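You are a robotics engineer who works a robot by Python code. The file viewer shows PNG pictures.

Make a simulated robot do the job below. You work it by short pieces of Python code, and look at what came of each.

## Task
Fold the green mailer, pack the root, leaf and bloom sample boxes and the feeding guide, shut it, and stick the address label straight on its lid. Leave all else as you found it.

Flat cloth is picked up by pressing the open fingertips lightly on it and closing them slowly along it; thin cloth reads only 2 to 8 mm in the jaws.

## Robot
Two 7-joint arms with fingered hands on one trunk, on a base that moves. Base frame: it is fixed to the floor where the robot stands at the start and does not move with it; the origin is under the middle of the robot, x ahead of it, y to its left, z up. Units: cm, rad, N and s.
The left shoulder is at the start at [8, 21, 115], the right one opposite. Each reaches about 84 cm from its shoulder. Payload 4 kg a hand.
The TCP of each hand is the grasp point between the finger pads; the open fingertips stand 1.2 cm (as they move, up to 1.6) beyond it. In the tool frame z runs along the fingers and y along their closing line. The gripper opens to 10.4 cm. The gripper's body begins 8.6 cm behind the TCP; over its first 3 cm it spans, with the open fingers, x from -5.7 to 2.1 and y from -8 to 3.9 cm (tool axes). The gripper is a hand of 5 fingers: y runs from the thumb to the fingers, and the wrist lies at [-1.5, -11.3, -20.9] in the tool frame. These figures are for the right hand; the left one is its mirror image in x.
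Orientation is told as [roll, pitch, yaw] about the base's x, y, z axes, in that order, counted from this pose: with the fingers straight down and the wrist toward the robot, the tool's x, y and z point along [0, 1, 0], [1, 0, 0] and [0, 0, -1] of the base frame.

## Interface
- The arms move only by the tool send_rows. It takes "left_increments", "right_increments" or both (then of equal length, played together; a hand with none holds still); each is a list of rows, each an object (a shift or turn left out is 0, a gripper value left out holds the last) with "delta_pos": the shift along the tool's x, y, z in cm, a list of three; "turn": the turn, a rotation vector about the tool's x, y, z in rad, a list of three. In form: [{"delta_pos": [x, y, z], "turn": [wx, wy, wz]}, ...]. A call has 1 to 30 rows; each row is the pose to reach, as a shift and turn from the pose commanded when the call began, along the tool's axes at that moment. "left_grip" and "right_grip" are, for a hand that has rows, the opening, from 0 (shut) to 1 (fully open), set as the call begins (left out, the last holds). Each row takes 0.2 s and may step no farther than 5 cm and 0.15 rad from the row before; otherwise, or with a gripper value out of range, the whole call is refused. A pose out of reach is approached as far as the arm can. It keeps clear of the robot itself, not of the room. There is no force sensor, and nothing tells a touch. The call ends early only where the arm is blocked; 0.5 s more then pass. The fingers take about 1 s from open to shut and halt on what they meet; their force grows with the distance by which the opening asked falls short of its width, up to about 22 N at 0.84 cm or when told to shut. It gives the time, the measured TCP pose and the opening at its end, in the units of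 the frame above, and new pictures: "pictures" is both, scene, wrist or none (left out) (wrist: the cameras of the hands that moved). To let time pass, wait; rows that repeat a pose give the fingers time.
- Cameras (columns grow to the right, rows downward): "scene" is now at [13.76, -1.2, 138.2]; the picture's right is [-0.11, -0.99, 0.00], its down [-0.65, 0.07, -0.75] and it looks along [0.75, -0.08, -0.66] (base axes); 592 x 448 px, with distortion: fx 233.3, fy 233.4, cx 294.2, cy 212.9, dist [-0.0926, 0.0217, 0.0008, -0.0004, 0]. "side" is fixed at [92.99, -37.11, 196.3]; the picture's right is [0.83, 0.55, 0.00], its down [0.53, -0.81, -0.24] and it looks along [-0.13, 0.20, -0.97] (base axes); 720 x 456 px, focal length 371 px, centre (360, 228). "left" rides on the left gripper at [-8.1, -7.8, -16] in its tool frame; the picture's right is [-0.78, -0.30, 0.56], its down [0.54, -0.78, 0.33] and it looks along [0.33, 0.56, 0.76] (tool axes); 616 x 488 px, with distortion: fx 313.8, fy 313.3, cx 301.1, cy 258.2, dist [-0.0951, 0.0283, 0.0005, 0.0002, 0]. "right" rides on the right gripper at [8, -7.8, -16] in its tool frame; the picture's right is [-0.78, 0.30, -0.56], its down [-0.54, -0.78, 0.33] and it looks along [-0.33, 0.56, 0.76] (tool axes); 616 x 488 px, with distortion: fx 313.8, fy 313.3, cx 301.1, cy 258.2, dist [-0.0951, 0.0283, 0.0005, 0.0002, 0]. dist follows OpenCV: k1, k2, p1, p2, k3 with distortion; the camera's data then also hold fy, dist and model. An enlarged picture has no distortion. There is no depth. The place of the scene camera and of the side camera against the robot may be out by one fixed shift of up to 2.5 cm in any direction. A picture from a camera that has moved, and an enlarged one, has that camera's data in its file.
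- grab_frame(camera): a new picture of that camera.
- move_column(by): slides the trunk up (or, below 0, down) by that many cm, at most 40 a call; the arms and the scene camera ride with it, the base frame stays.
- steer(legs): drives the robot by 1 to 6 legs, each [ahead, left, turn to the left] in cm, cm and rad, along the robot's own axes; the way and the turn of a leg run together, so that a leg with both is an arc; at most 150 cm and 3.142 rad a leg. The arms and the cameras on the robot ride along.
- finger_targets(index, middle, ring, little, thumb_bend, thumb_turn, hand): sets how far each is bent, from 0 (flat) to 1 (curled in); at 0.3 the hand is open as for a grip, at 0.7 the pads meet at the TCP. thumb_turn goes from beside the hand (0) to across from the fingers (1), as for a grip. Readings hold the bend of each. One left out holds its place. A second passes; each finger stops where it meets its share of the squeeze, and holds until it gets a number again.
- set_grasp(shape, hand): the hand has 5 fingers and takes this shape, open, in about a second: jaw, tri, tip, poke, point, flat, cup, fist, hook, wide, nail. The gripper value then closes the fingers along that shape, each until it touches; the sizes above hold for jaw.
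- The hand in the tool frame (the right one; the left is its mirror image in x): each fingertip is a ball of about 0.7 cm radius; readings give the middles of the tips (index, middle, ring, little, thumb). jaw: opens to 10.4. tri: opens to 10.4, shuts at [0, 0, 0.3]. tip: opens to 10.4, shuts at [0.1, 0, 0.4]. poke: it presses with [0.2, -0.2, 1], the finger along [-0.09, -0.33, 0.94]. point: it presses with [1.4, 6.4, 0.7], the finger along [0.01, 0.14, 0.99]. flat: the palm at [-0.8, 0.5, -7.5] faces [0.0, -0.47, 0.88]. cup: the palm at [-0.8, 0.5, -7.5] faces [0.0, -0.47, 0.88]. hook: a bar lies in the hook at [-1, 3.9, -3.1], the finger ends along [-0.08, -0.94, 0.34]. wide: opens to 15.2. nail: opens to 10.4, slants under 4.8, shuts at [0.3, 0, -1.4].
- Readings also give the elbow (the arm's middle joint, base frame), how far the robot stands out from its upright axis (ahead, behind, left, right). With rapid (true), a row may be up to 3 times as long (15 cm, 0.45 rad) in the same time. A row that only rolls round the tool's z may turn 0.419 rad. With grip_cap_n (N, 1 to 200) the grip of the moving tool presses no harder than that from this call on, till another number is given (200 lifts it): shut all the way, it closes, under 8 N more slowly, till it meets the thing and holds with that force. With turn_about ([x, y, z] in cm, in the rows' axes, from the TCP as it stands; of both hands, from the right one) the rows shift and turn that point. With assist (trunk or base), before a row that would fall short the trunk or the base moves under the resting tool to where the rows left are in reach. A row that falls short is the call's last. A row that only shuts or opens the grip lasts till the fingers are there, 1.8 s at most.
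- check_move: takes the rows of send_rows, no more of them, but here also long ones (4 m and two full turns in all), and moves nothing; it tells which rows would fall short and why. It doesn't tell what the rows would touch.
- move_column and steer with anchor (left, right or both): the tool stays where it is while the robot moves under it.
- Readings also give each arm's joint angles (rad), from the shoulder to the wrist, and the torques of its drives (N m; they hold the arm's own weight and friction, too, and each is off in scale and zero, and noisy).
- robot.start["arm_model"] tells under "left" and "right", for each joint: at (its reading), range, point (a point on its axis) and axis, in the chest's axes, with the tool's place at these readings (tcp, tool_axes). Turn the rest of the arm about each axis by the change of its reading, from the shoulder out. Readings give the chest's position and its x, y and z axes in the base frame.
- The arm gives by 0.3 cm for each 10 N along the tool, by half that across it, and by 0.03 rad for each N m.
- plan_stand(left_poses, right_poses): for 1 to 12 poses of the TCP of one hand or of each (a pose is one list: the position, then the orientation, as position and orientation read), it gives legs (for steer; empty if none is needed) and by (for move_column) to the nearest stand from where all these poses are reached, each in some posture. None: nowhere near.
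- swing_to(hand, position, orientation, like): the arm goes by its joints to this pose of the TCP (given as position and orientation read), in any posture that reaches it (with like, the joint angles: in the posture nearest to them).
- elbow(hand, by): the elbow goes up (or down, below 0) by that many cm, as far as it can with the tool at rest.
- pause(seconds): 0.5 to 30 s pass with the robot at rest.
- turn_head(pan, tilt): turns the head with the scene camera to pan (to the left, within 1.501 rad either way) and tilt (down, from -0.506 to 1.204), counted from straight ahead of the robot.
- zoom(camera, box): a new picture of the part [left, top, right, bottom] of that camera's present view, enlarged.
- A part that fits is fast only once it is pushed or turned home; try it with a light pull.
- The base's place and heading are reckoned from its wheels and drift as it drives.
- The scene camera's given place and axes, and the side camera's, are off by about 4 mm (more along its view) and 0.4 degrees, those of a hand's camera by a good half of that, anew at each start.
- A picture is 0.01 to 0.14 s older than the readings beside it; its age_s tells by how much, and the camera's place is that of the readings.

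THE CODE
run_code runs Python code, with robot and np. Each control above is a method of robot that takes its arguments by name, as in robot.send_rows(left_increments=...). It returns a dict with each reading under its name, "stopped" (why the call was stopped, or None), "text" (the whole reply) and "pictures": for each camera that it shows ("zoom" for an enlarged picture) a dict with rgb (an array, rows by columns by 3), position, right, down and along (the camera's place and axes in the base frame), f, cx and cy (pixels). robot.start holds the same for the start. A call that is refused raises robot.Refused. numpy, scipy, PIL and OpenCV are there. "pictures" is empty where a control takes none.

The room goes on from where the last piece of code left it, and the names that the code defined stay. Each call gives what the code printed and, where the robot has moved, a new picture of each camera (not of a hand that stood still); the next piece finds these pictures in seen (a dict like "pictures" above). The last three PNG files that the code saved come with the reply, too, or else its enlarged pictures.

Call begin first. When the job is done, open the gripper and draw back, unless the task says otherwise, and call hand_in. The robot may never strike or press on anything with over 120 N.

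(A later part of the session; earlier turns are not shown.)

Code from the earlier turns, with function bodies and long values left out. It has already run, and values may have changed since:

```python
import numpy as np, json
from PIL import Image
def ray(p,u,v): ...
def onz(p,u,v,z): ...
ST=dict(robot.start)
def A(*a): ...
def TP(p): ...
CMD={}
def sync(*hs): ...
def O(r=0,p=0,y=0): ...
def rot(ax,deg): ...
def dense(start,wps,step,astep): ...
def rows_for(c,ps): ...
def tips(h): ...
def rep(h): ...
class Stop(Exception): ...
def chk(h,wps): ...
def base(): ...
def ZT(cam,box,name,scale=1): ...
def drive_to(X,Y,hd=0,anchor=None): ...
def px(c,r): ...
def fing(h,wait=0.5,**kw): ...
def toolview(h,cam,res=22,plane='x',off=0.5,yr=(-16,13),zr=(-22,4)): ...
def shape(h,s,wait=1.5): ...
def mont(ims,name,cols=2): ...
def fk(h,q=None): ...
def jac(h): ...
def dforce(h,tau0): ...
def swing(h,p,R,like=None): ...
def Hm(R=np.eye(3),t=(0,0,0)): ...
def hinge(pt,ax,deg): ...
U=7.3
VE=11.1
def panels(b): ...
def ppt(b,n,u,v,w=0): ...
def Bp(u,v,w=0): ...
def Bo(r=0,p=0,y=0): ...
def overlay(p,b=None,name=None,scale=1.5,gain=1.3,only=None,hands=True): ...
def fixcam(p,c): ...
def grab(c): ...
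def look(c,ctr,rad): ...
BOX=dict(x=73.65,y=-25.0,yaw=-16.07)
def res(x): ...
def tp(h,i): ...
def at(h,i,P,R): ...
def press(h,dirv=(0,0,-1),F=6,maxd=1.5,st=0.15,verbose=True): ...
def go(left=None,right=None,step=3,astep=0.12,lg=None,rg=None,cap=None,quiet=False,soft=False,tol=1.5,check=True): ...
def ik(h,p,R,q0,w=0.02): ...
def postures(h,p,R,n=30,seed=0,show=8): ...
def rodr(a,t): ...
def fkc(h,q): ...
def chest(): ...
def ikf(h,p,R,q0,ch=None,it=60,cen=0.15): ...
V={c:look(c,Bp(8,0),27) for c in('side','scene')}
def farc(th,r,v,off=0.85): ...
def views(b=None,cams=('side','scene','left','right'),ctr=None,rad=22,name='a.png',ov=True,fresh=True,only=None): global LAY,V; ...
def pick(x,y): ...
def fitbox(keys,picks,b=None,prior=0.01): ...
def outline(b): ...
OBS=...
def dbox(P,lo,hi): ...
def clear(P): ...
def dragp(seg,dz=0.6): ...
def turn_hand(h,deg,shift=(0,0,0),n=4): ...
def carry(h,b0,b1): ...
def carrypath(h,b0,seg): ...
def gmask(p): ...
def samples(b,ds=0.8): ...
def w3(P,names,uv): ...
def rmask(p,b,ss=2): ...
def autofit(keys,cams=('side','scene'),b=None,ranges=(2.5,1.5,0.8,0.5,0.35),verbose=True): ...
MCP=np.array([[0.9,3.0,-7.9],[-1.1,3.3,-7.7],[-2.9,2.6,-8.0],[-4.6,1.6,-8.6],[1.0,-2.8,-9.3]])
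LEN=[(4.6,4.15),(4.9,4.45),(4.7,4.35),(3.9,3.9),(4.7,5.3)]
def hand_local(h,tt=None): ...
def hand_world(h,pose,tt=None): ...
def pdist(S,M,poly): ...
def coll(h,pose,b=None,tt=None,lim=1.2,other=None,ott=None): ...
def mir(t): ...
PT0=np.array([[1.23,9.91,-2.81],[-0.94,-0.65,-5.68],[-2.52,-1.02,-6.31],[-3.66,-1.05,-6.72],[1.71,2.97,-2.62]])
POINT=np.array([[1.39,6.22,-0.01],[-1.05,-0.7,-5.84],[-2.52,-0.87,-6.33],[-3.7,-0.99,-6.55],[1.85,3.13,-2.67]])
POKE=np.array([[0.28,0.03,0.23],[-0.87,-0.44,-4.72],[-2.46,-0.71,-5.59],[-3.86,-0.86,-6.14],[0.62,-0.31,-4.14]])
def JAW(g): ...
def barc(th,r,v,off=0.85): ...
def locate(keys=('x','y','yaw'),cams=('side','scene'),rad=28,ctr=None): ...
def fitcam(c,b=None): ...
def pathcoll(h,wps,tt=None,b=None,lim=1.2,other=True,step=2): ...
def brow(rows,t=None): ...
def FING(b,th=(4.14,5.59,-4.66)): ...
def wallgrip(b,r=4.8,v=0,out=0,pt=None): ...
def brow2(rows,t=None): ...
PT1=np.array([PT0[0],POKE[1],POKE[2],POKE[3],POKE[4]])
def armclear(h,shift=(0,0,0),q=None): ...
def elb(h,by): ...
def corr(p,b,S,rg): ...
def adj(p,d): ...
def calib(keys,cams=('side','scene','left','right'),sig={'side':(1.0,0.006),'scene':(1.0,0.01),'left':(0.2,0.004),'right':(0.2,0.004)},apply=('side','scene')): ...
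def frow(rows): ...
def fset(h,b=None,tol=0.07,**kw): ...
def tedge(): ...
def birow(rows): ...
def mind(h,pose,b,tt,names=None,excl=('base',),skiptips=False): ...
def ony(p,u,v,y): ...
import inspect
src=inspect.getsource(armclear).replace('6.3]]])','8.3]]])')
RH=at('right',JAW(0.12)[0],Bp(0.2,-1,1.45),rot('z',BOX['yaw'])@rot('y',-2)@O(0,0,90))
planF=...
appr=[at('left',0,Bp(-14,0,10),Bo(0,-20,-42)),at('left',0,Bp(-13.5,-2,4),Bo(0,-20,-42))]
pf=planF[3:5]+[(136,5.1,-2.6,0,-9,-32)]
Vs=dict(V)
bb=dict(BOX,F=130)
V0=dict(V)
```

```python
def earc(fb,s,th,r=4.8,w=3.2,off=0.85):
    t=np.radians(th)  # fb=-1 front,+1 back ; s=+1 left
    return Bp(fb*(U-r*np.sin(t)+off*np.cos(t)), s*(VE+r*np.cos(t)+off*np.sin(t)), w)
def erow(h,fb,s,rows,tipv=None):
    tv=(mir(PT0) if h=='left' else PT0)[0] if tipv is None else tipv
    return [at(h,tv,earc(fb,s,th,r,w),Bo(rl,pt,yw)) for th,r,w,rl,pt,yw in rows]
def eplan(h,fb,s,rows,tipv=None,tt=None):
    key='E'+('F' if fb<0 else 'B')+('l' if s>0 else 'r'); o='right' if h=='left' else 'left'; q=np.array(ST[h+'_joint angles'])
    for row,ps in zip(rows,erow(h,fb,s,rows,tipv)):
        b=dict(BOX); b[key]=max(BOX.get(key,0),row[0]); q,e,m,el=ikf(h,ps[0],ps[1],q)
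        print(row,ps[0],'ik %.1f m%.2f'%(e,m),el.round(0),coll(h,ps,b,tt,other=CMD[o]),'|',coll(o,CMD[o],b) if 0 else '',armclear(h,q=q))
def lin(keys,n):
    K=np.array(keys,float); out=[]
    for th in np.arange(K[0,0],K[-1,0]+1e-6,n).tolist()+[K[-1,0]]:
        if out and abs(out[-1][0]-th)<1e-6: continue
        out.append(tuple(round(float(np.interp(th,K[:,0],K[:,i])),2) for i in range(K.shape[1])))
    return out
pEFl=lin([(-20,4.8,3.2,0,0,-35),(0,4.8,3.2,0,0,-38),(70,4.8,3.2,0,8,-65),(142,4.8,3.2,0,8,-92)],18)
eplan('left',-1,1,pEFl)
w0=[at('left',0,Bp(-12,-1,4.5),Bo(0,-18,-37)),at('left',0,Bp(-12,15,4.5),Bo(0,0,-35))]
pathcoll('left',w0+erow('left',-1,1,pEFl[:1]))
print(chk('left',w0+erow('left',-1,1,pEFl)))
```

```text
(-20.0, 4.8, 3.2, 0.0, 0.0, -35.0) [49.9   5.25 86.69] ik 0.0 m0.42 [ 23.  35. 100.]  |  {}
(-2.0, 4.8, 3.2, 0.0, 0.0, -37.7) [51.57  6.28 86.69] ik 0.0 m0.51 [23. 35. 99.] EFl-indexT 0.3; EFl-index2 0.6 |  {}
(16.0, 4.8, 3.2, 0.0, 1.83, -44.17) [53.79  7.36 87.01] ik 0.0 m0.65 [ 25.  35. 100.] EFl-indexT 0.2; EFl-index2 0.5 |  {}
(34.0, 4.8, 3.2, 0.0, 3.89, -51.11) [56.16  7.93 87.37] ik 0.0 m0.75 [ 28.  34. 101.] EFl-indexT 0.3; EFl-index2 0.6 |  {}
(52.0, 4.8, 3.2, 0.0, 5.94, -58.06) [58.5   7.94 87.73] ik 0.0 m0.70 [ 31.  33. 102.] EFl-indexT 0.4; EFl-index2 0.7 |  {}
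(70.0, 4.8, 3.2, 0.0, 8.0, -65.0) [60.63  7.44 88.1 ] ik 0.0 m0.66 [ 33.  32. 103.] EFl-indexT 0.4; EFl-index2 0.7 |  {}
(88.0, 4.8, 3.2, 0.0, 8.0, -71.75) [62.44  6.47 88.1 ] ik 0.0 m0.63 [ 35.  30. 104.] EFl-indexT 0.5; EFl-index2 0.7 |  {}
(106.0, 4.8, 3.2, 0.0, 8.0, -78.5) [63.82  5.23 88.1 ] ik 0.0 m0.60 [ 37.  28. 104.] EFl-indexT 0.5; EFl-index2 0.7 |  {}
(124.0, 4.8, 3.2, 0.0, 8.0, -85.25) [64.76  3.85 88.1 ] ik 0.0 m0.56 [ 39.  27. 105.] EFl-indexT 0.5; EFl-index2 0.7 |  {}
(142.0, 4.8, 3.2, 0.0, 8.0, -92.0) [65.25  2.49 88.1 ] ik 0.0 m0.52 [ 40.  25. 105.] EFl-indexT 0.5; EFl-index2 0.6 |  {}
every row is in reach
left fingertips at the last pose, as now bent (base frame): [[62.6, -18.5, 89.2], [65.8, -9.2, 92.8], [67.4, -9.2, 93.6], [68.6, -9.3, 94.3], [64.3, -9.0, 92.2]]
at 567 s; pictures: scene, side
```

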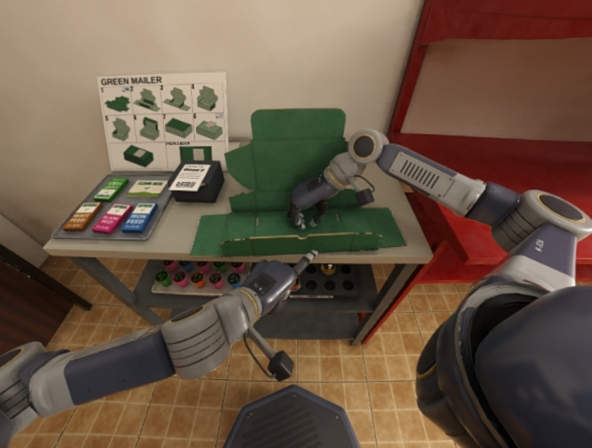

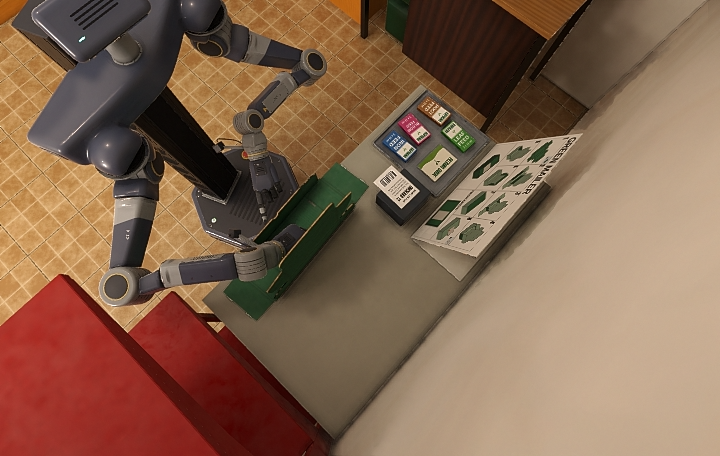

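```python
TL=np.array(ST['left_fingertips'][0]); print(TL)
go(left=w0+erow('left',-1,1,pEFl[:1],TL),step=2.5)
go(left=erow('left',-1,1,pEFl[1:6],TL),step=0.8)
BOX['EFl']=68
views(ctr=Bp(0,8,3),rad=16); autofit(['x','y','yaw','F','EFl'],cams=('side','scene','left')); views(fresh=False)
```

```text
[-1.04  9.53 -2.52]
left pos [50.25  4.84 87.13] rpy [  0.2   0.1 -30.2] err [ 0.12 -0.05  0.15] aerr 0.2 gap 8.55 elbow [ 24.  35. 100.] q [ 0.84  1.27 -1.47  2.14  1.15 -1.21  0.36]
left pos [60.91  7.01 88.41] rpy [ -0.1   7.8 -60.2] err [0.23 0.03 0.08] aerr 0.2 gap 8.46 elbow [ 34.  32. 104.] q [ 0.49  1.41 -1.34  1.45  1.63 -1.33 -0.52]
{'x': 68.81, 'y': -15.25, 'yaw': 4.75, 'F': 88.86, 'EFl': 77.04} n [112, 113, 72] med 0.07
at 574 s; pictures: scene, left, side, a.png
```

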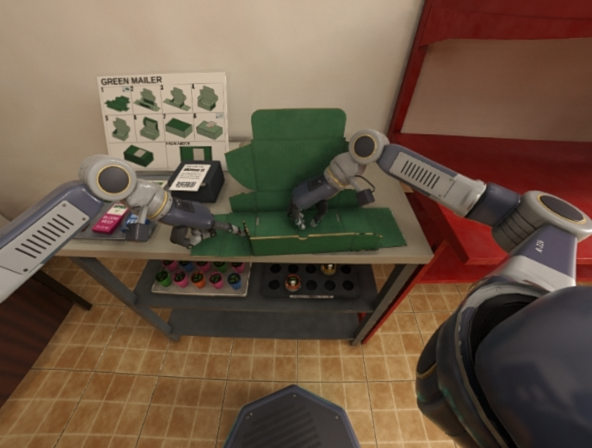

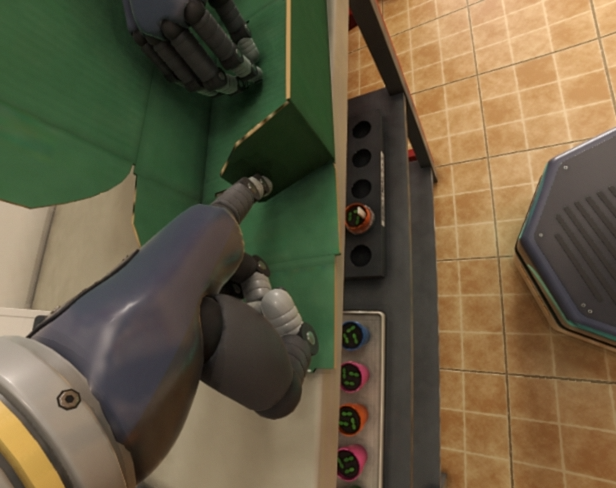

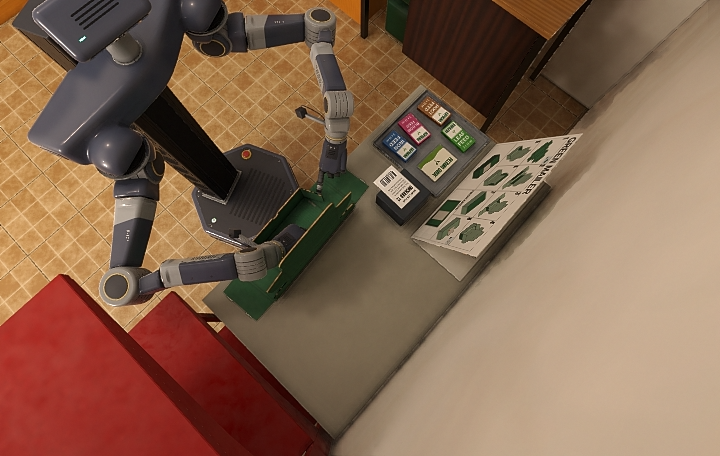

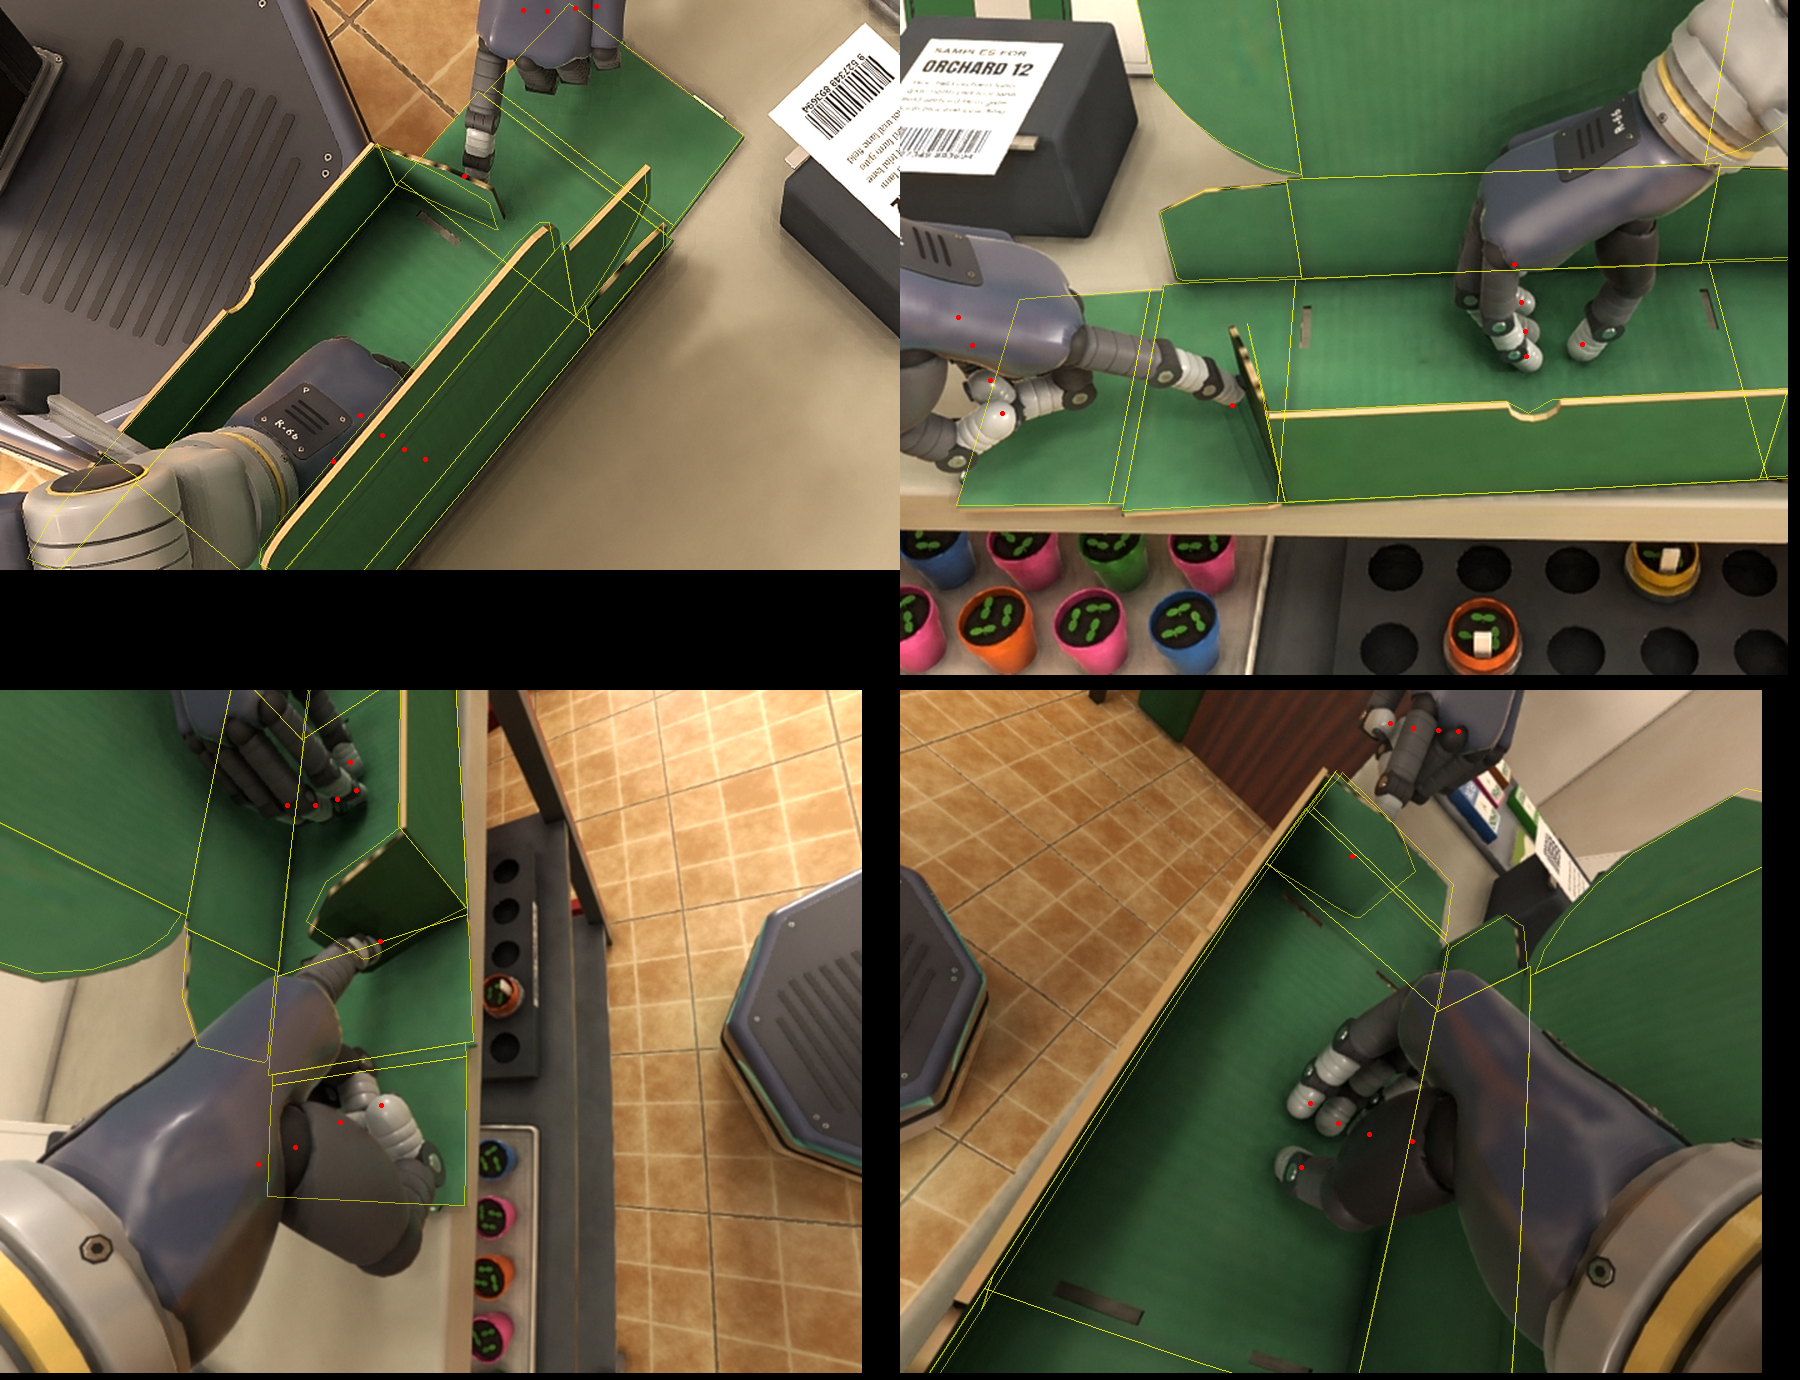

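```python
go(left=erow('left',-1,1,pEFl[6:],TL),step=0.8)
p1=grab('left'); p2=look('scene',Bp(0,8,3),16)
go(left=erow('left',-1,1,pEFl[::-1][1:5],TL),step=1.0)
BOX['EFl']=92
views(ctr=Bp(0,8,3),rad=16)
mont([overlay(p1,dict(BOX,EFl=142),scale=1.4),overlay(p2,dict(BOX,EFl=142),scale=1.5)],'b.png') if 0 else None
M=Image.new('RGB',(1800,690)); M.paste(overlay(p1,dict(BOX,EFl=142),scale=1.4,hands=False),(0,0)); M.paste(overlay(p2,dict(BOX,EFl=142),scale=1.5,hands=False),(900,0)); M.save('b.png')
```

```text
left pos [65.25  2.16 88.42] rpy [ -0.1   7.9 -86.8] err [0.18 0.08 0.09] aerr 0.5 gap 8.73 elbow [ 41.  25. 105.] q [ 0.17  1.45 -1.29  1.05  1.76 -1.49 -1.05]
left pos [60.92  7.23 88.33] rpy [  0.1   7.7 -60.1] err [ 0.26  0.22 -0.  ] aerr 0.4 gap 8.56 elbow [ 34.  32. 103.] q [ 0.49  1.41 -1.33  1.45  1.63 -1.34 -0.52]
at 579 s; pictures: scene, side, a.png, b.png
```

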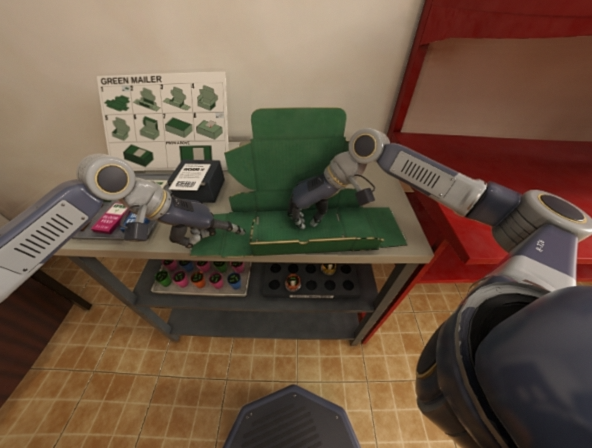

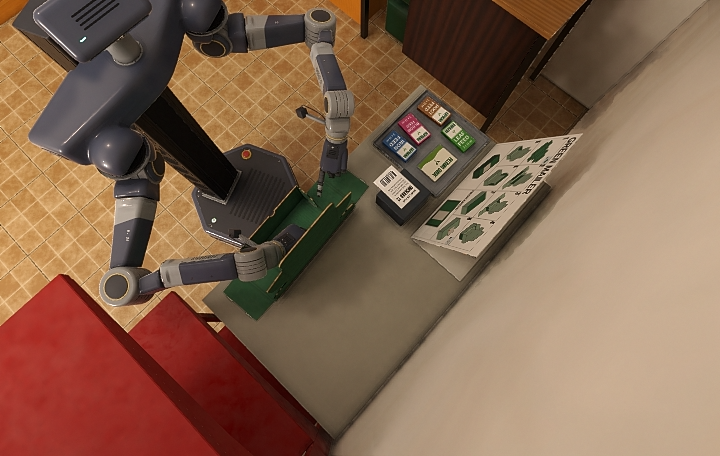

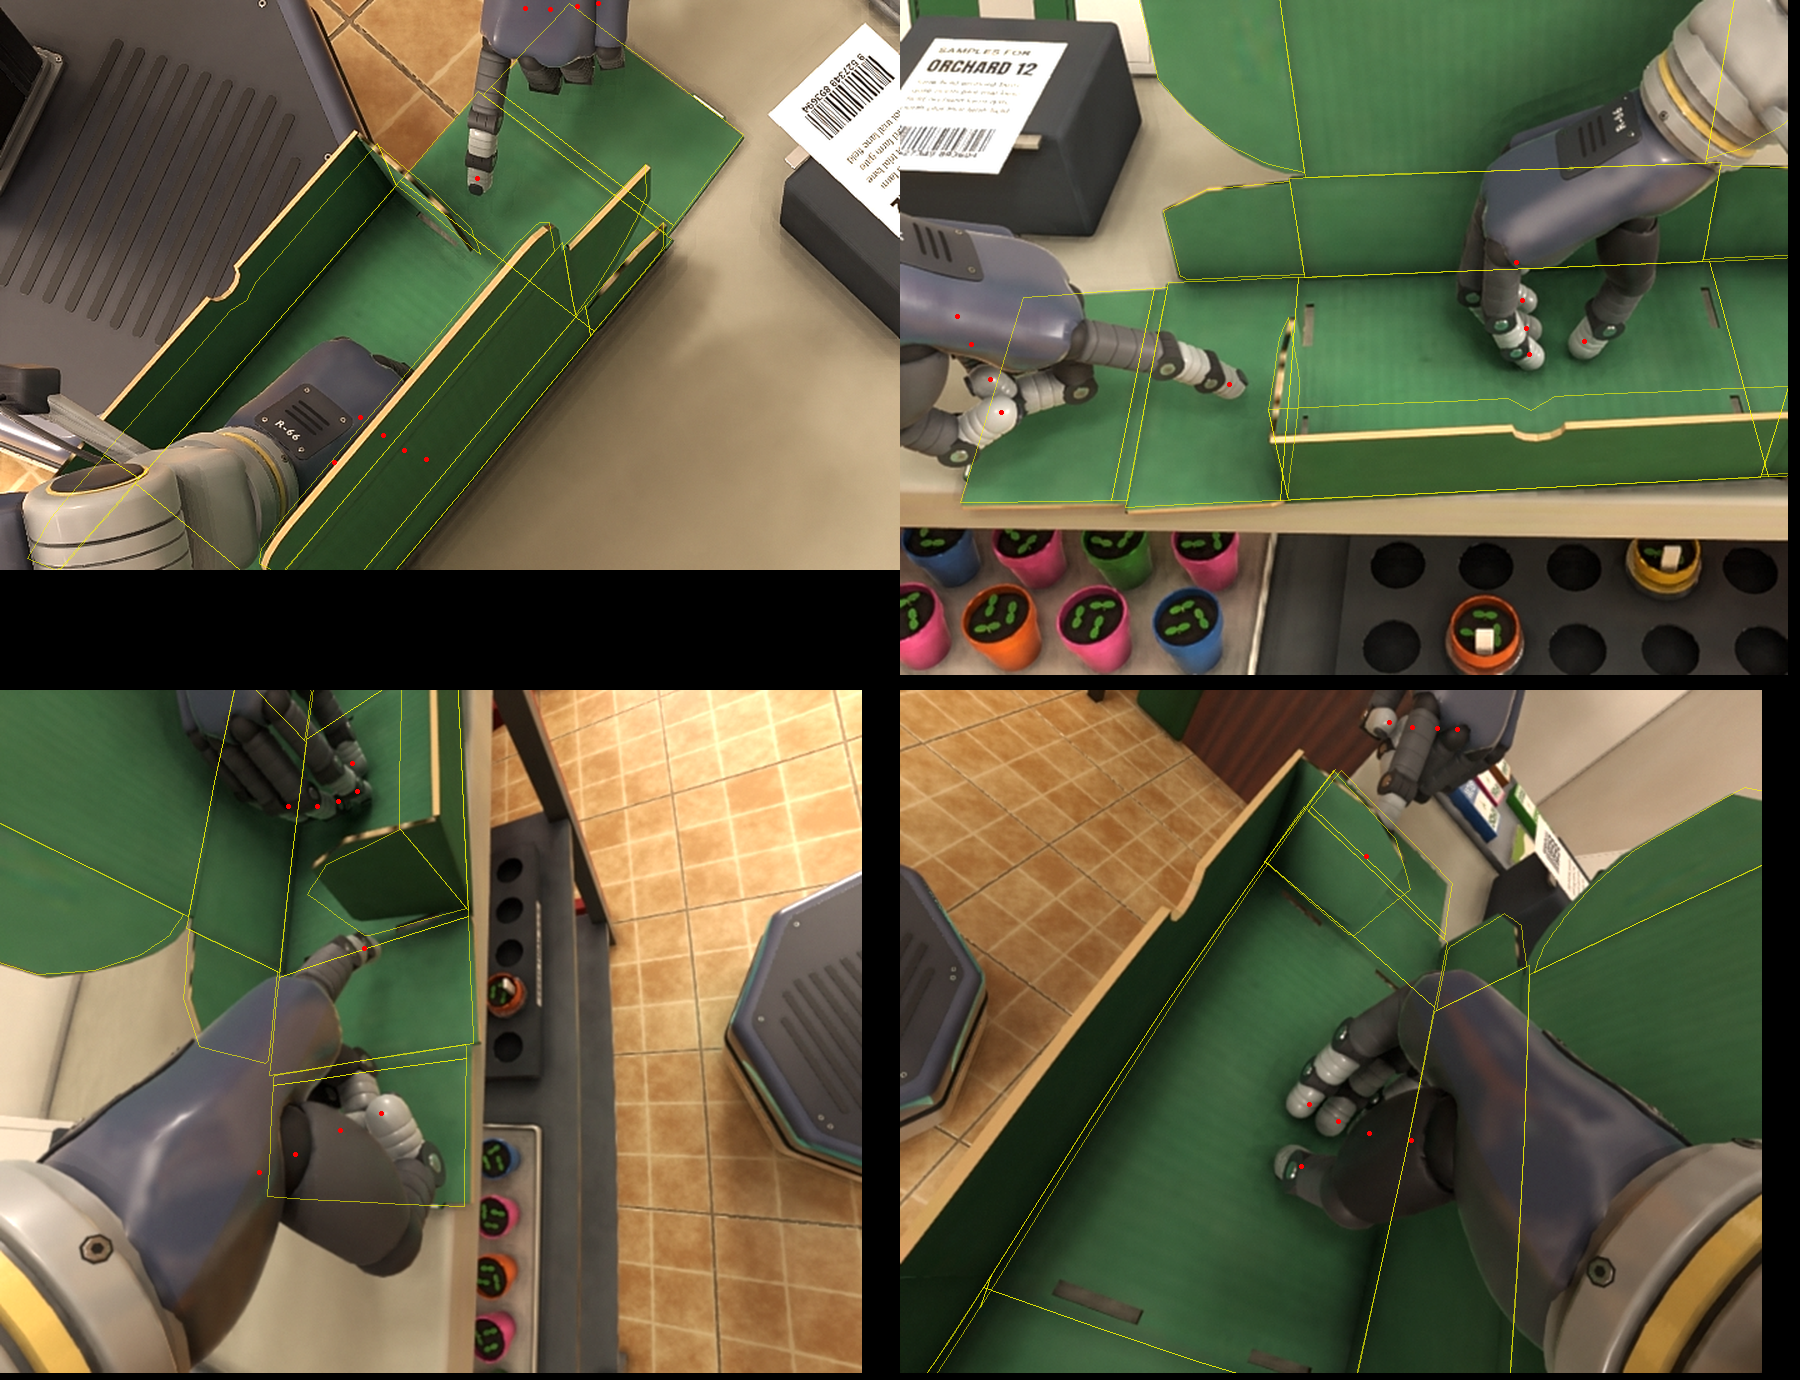

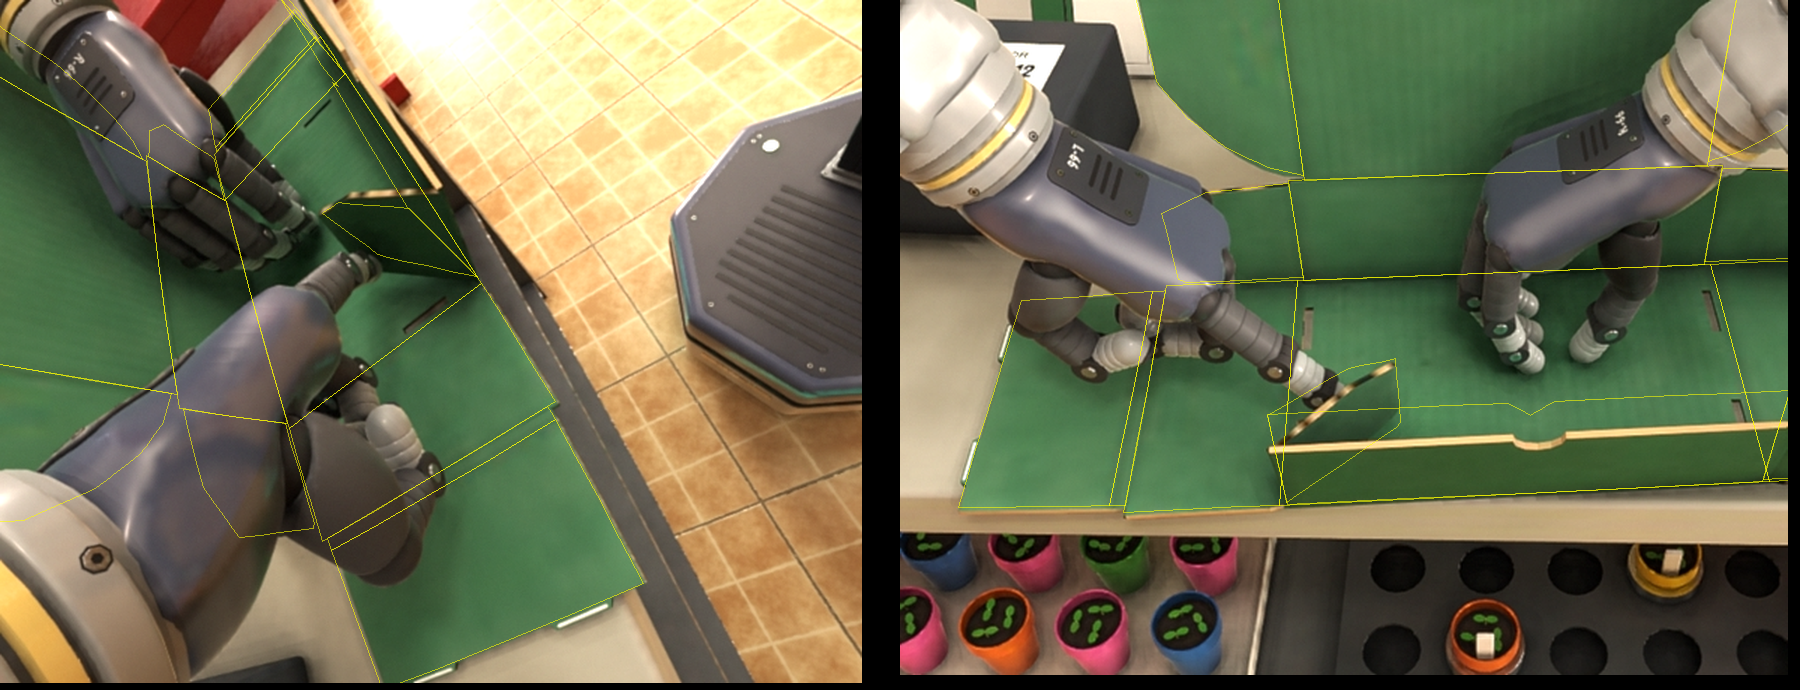

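```python
BOX['F']=78
autofit(['x','y','yaw','F'],cams=('side','scene','left','right'))
views(ctr=A(82,14,92),rad=12,cams=('side','scene'),ov=False)
```

```text
{'x': 68.7, 'y': -15.3, 'yaw': 4.79, 'F': 78.69} n [114, 113, 76, 60] med 0.08
at 579 s; pictures: a.png
```

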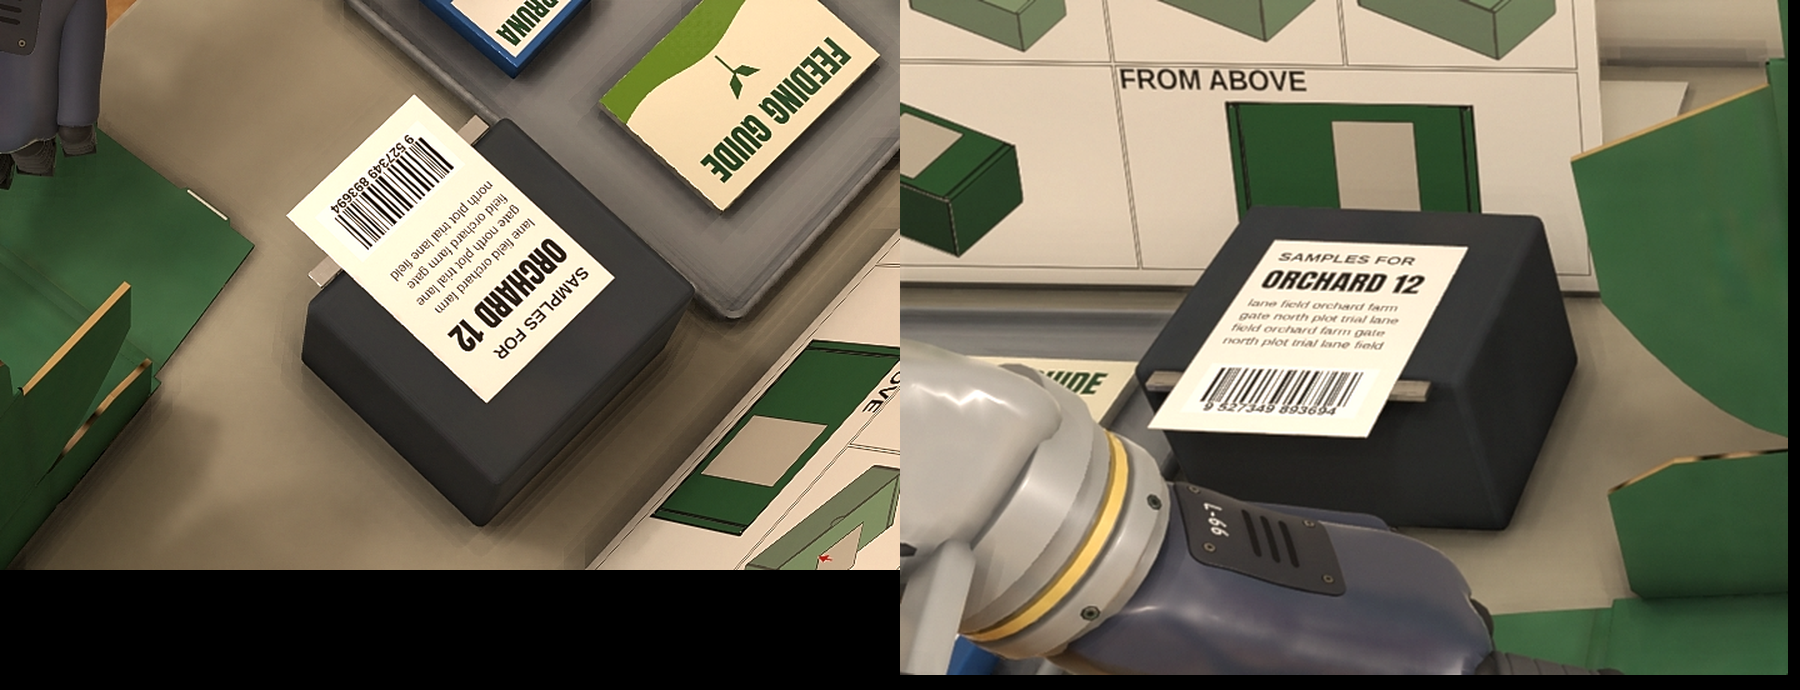

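```python
def T3(*pts):
    Ms=np.zeros((3,3));bs=np.zeros(3);L=[]
    for x,y in pts:
        o,d=ray(*pick(x,y)); Pm=np.eye(3)-np.outer(d,d); Ms+=Pm; bs+=Pm@o; L.append((o,Pm))
    X=np.linalg.solve(Ms,bs); return X,round(max(np.linalg.norm(Pm@(X-o)) for o,Pm in L),2)
LAB={}
for n,a,b in [('FL',(414,95),(1148,428)),('FR',(287,215),(1367,437)),('BR',(488,403),(1468,247)),('BL',(615,277),(1274,240)),('barR',(307,272),(1431,393)),('hFRbot',(301,360),(1506,529))]:
    X,e=T3(a,b); LAB[n]=X; print(n,X,e)
for a,b in(('FL','FR'),('FR','BR'),('BR','BL'),('BL','FL')): print(a,b,np.linalg.norm(LAB[a]-LAB[b]))
for p in [(308,300),(505,118),(695,288),(500,490)]: print(onz(*pick(*p),93.8))
```

```text
FL [75.26 18.83 93.56] 0.08
FR [75.03 11.16 93.54] 0.02
BR [86.54 10.83 93.6 ] 0.04
BL [86.75 18.53 93.63] 0.08
barR [77.38  9.74 93.65] 0.1
hFRbot [78.4   8.95 86.09] 0.09
FL FR 7.6648116493090805
FR BR 11.520800839049867
BR BL 7.700239612981158
BL FL 11.485661414412563
[78.24  8.93 93.8 ]
[78.82 20.51 93.8 ]
[89.51 20.3  93.8 ]
[89.37  8.33 93.8 ]
at 579 s; pictures: none, as the robot has not moved
```

```python
OBS['holder']=((77.3,8.3,86),(89.6,20.6,93.7)); OBS['label']=((75,10.8,93.3),(86.8,18.9,93.8)); BOX['EFl']=92
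TL=np.array(ST['left_fingertips'][0])
pEBl=lin([(-14,4.6,3.4,0,25,-95),(5,4.6,3.4,0,25,-93),(40,4.8,3.4,0,22,-75),(80,4.8,3.4,0,15,-55),(142,4.8,3.4,0,12,-45)],13)
eplan('left',1,1,pEBl,TL)
```

```text
(-14.0, 4.6, 3.4, 0.0, 25.0, -95.0) [77.86 10.44 91.42] ik 32.0 m0.00 [ 46.   4. 114.] EBl-indexT 1.1; EBl-index2 1.0; HOLDER-middle2 -0.9; LABEL-middle2 0.7 |  {'T': 1.9}
(-1.0, 4.6, 3.4, 0.0, 25.0, -93.63) [76.6  10.71 91.42] ik 23.2 m0.00 [ 46.   7. 114.] EBl-indexT 0.1; EBl-index2 0.0; HOLDER-middle2 -0.9; LABEL-middle2 0.5 |  {}
(12.0, 4.64, 3.4, 0.0, 24.4, -89.4) [74.81 10.82 91.32] ik 8.4 m0.00 [ 46.  10. 112.] EBl-indexT 0.0; EBl-index2 -0.1; HOLDER-ring1 -0.6; LABEL-middle2 0.2 |  {}
(25.0, 4.71, 3.4, 0.0, 23.29, -82.71) [72.59 10.63 91.13] ik 0.0 m0.35 [ 44.  18. 109.] EBl-indexT 0.0; EBl-index2 -0.1; HOLDER-little1 0.2; LABEL-ring2 0.0 |  {}
(38.0, 4.79, 3.4, 0.0, 22.17, -76.03) [70.42 10.07 90.94] ik 0.0 m0.42 [ 43.  22. 109.] EBl-indexT 0.0; EBl-index2 -0.1; HOLDER-little1 1.3; LABEL-little2 1.0 |  {}
(51.0, 4.8, 3.4, 0.0, 20.07, -69.5) [68.46  9.13 90.58] ik 0.0 m0.47 [ 41.  24. 109.] EBl-indexT 0.0; EBl-index2 -0.0; LABEL-little2 2.2 |  {}
(64.0, 4.8, 3.4, 0.0, 17.8, -63.0) [66.73  7.87 90.19] ik 0.0 m0.52 [ 40.  26. 108.] EBl-indexT 0.0; EBl-index2 0.0 |  {}
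(77.0, 4.8, 3.4, 0.0, 15.53, -56.5) [65.27  6.35 89.8 ] ik 0.0 m0.57 [ 39.  27. 106.] EBl-indexT 0.0; EBl-index2 0.1 |  {}
(90.0, 4.8, 3.4, 0.0, 14.52, -53.39) [64.6   4.98 89.63] ik 0.0 m0.60 [ 38.  28. 106.] EBl-indexT 0.0; EBl-index2 0.1 |  {}
(103.0, 4.8, 3.4, 0.0, 13.89, -51.29) [64.33  3.66 89.52] ik 0.0 m0.61 [ 39.  27. 106.] EBl-indexT 0.0; EBl-index2 0.2 |  {}
(116.0, 4.8, 3.4, 0.0, 13.26, -49.19) [64.31  2.37 89.41] ik 0.0 m0.62 [ 39.  27. 105.] EBl-indexT 0.0; EBl-index2 0.2 |  {}
(129.0, 4.8, 3.4, 0.0, 12.63, -47.1) [64.54  1.16 89.31] ik 0.0 m0.63 [ 39.  26. 105.] EBl-indexT 0.0; EBl-index2 0.2 |  {}
(142.0, 4.8, 3.4, 0.0, 12.0, -45.0) [64.99  0.07 89.2 ] ik 0.0 m0.64 [ 40.  26. 105.] EBl-indexT 0.0; EBl-index2 0.2 |  {}
at 579 s; pictures: none, as the robot has not moved
```

```python
print(MCP,LEN,PT1,POKE,POINT)
def IDX(b):
    t=PT1.copy()
    t[0]=[np.interp(b,[0,0.15,0.3,0.7,0.75],c) for c in ([1.1,0.8,0.62,0.62,0.5],[9.6,8.0,5.9,0.7,0.05],[-2.55,-0.9,0.35,0.4,0.35])]
    return t
def score(h,ps,b,tt,skip=(),other=None):
    S,Lb=hand_world(h,ps,tt); best=(99,'')
    for n,(M,poly) in panels(b).items():
        d=pdist(S,M,poly)
        if n in skip: d=np.where(np.isin(Lb,['indexT']),99,np.where(Lb=='index2',d+1.2,d))
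        i=d.argmin()
        if d[i]<best[0]: best=(d[i],n+'-'+Lb[i])
    for k,(lo,hi) in OBS.items():
        d=np.linalg.norm(np.maximum(0,np.maximum(A(*lo)-S[:,:3],S[:,:3]-A(*hi))),axis=1)-S[:,3]-(0 if k=='table' else 0.8); i=d.argmin()
        if d[i]<best[0]: best=(d[i],k+'-'+Lb[i])
    return best
res_=[]; q0=np.array(ST['left_joint angles'])
import itertools,time
t0=time.time()
for bd in (0.3,0.5,0.7):
  tt=mir(IDX(bd))
  for rl,pt,yw in itertools.product((-30,-15,0,15,30),(-30,-20,-10,0,10),(-20,-35,-50,-65,-80)):
    R=Bo(rl,pt,yw); s=min(score('left',at('left',tt[0],earc(1,1,th,5.3,3.6),R),dict(BOX,EBl=max(th,0)),tt,('EBl',)) for th in(-8,10))
    if s[0]>0.7:
        ps=at('left',tt[0],earc(1,1,-8,5.3,3.6),R); q,e,m,el=ikf('left',ps[0],R,q0)
        res_.append((round(s[0],2),bd,rl,pt,yw,s[1],round(e,1),round(m,2)))
res_.sort(reverse=True); print(time.time()-t0)
for r in [r for r in res_ if r[6]<0.3][:25]: print(r)
```

```text
[[ 0.9  3.  -7.9]
 [-1.1  3.3 -7.7]
 [-2.9  2.6 -8. ]
 [-4.6  1.6 -8.6]
 [ 1.  -2.8 -9.3]] [(4.6, 4.15), (4.9, 4.45), (4.7, 4.35), (3.9, 3.9), (4.7, 5.3)] [[ 1.23  9.91 -2.81]
 [-0.87 -0.44 -4.72]
 [-2.46 -0.71 -5.59]
 [-3.86 -0.86 -6.14]
 [ 0.62 -0.31 -4.14]] [[ 0.28  0.03  0.23]
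 [-0.87 -0.44 -4.72]
 [-2.46 -0.71 -5.59]
 [-3.86 -0.86 -6.14]
 [ 0.62 -0.31 -4.14]] [[ 1.39  6.22 -0.01]
 [-1.05 -0.7  -5.84]
 [-2.52 -0.87 -6.33]
 [-3.7  -0.99 -6.55]
 [ 1.85  3.13 -2.67]]
17.563189268112183
(np.float64(0.88), 0.3, -15, 10, -20, 'holder-little1', np.float64(0.0), np.float64(0.68))
(np.float64(0.81), 0.7, -15, 10, -50, 'holder-little2', np.float64(0.0), np.float64(0.04))
(np.float64(0.73), 0.3, -15, 0, -20, 'EBl-index2', np.float64(0.0), np.float64(0.82))
at 579 s; pictures: none, as the robot has not moved
```

```python
Rup=(CMD['right'][0]+A(0,0,3),CMD['right'][1]); Rup2=(Rup[0]+A(-3,0,0),Rup[1])
print('R',coll('right',Rup2))
TL=np.array(ST['left_fingertips'][0])
Rl=Bo(0,25,-60)
wp=[at('left',TL,Bp(-4,14,11),Bo(0,15,-60)),at('left',TL,Bp(-5.3,7.5,11),Rl),at('left',TL,Bp(-5.3,7.5,3.3),Rl)]
w_up=(CMD['left'][0]+A(0,0,8),CMD['left'][1])
for ps in dense(CMD['left'],[w_up]+wp,2.5,0.2): 
    s=coll('left',ps,other=Rup2)
    if s: print(ps[0],s)
pull=at('left',TL,Bp(-11.3,7.5,3.3),Rl)
b2=dict(BOX,x=66.0,y=-15.5,yaw=16); print(coll('left',pull,b2,other=Rup2)); print(coll('right',Rup2,b2))
print(chk('left',[w_up]+wp+[pull]))
```

```text
R 
F-indexT 0.1; F-index2 0.4; EFl-index1 0.2

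every row is in reach
left fingertips at the last pose, as now bent (base frame): [[54.7, -18.6, 89.5], [53.2, -10.3, 95.7], [54.6, -9.7, 96.6], [55.8, -9.3, 97.3], [51.7, -10.8, 95.1]]
at 579 s; pictures: scene, side
```

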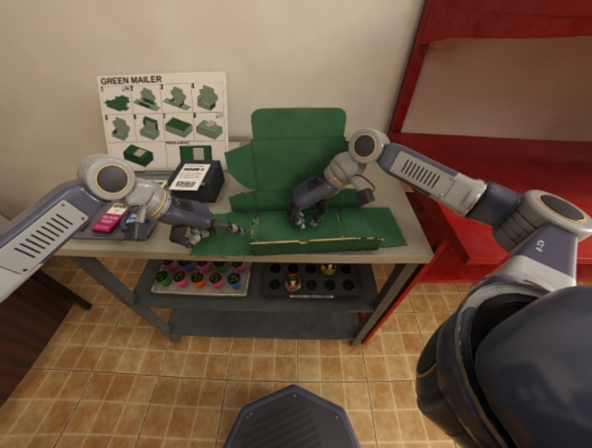

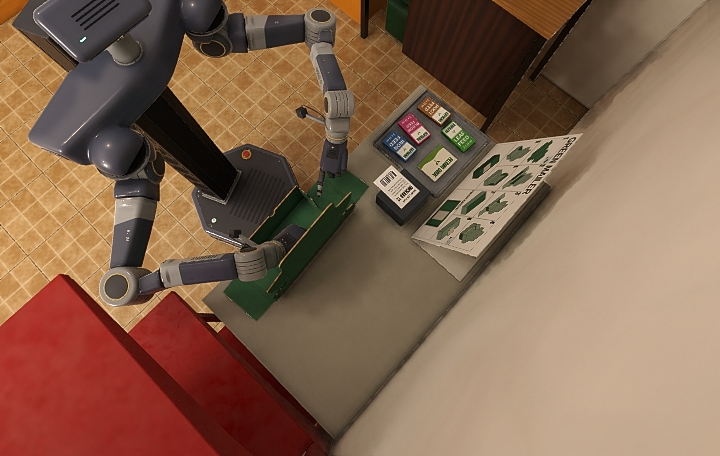

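```python
wp=[at('left',TL,Bp(-4,14,11),Bo(0,15,-60)),at('left',TL,Bp(-5.3,7.0,11),Rl),at('left',TL,Bp(-5.3,7.0,3.0),Rl)]
go(left=[w_up]+wp,step=2)
go(right=[Rup,Rup2],step=1.5)
go(left=at('left',TL,Bp(-10.3,7.0,3.0),Rl),step=0.4)
BOX.update(x=67,y=-15.4,yaw=12)
locate(keys=('x','y','yaw','F')); views()
```

```text
left pos [58.69  0.06 90.93] rpy [ -0.1  25.  -55.2] err [ 0.38  0.2  -0.09] aerr 0.1 gap 8.56 elbow [ 40.  25. 111.] q [ 0.17  1.64 -1.45  1.4   1.64 -1.5  -0.12]
right pos [ 66.77 -17.55  89.75] rpy [-2.1  0.3 94.7] err [-0.05  0.04 -0.04] aerr 0.3 gap 1.3 elbow [ 52. -54. 107.] q [ 1.18  1.51 -1.46  1.73  1.94 -1.19 -0.79]
left pos [53.58 -0.42 91.03] rpy [ -0.   25.1 -55.2] err [0.26 0.14 0.01] aerr 0.1 gap 8.59 elbow [ 39.  27. 111.] q [ 0.26  1.63 -1.43  1.63  1.63 -1.5   0.02]
{'x': 66.36, 'y': -15.05, 'yaw': 9.81, 'F': 78.72} n [181, 202] med 0.04
at 588 s; pictures: scene, right, left, side, a.png
```

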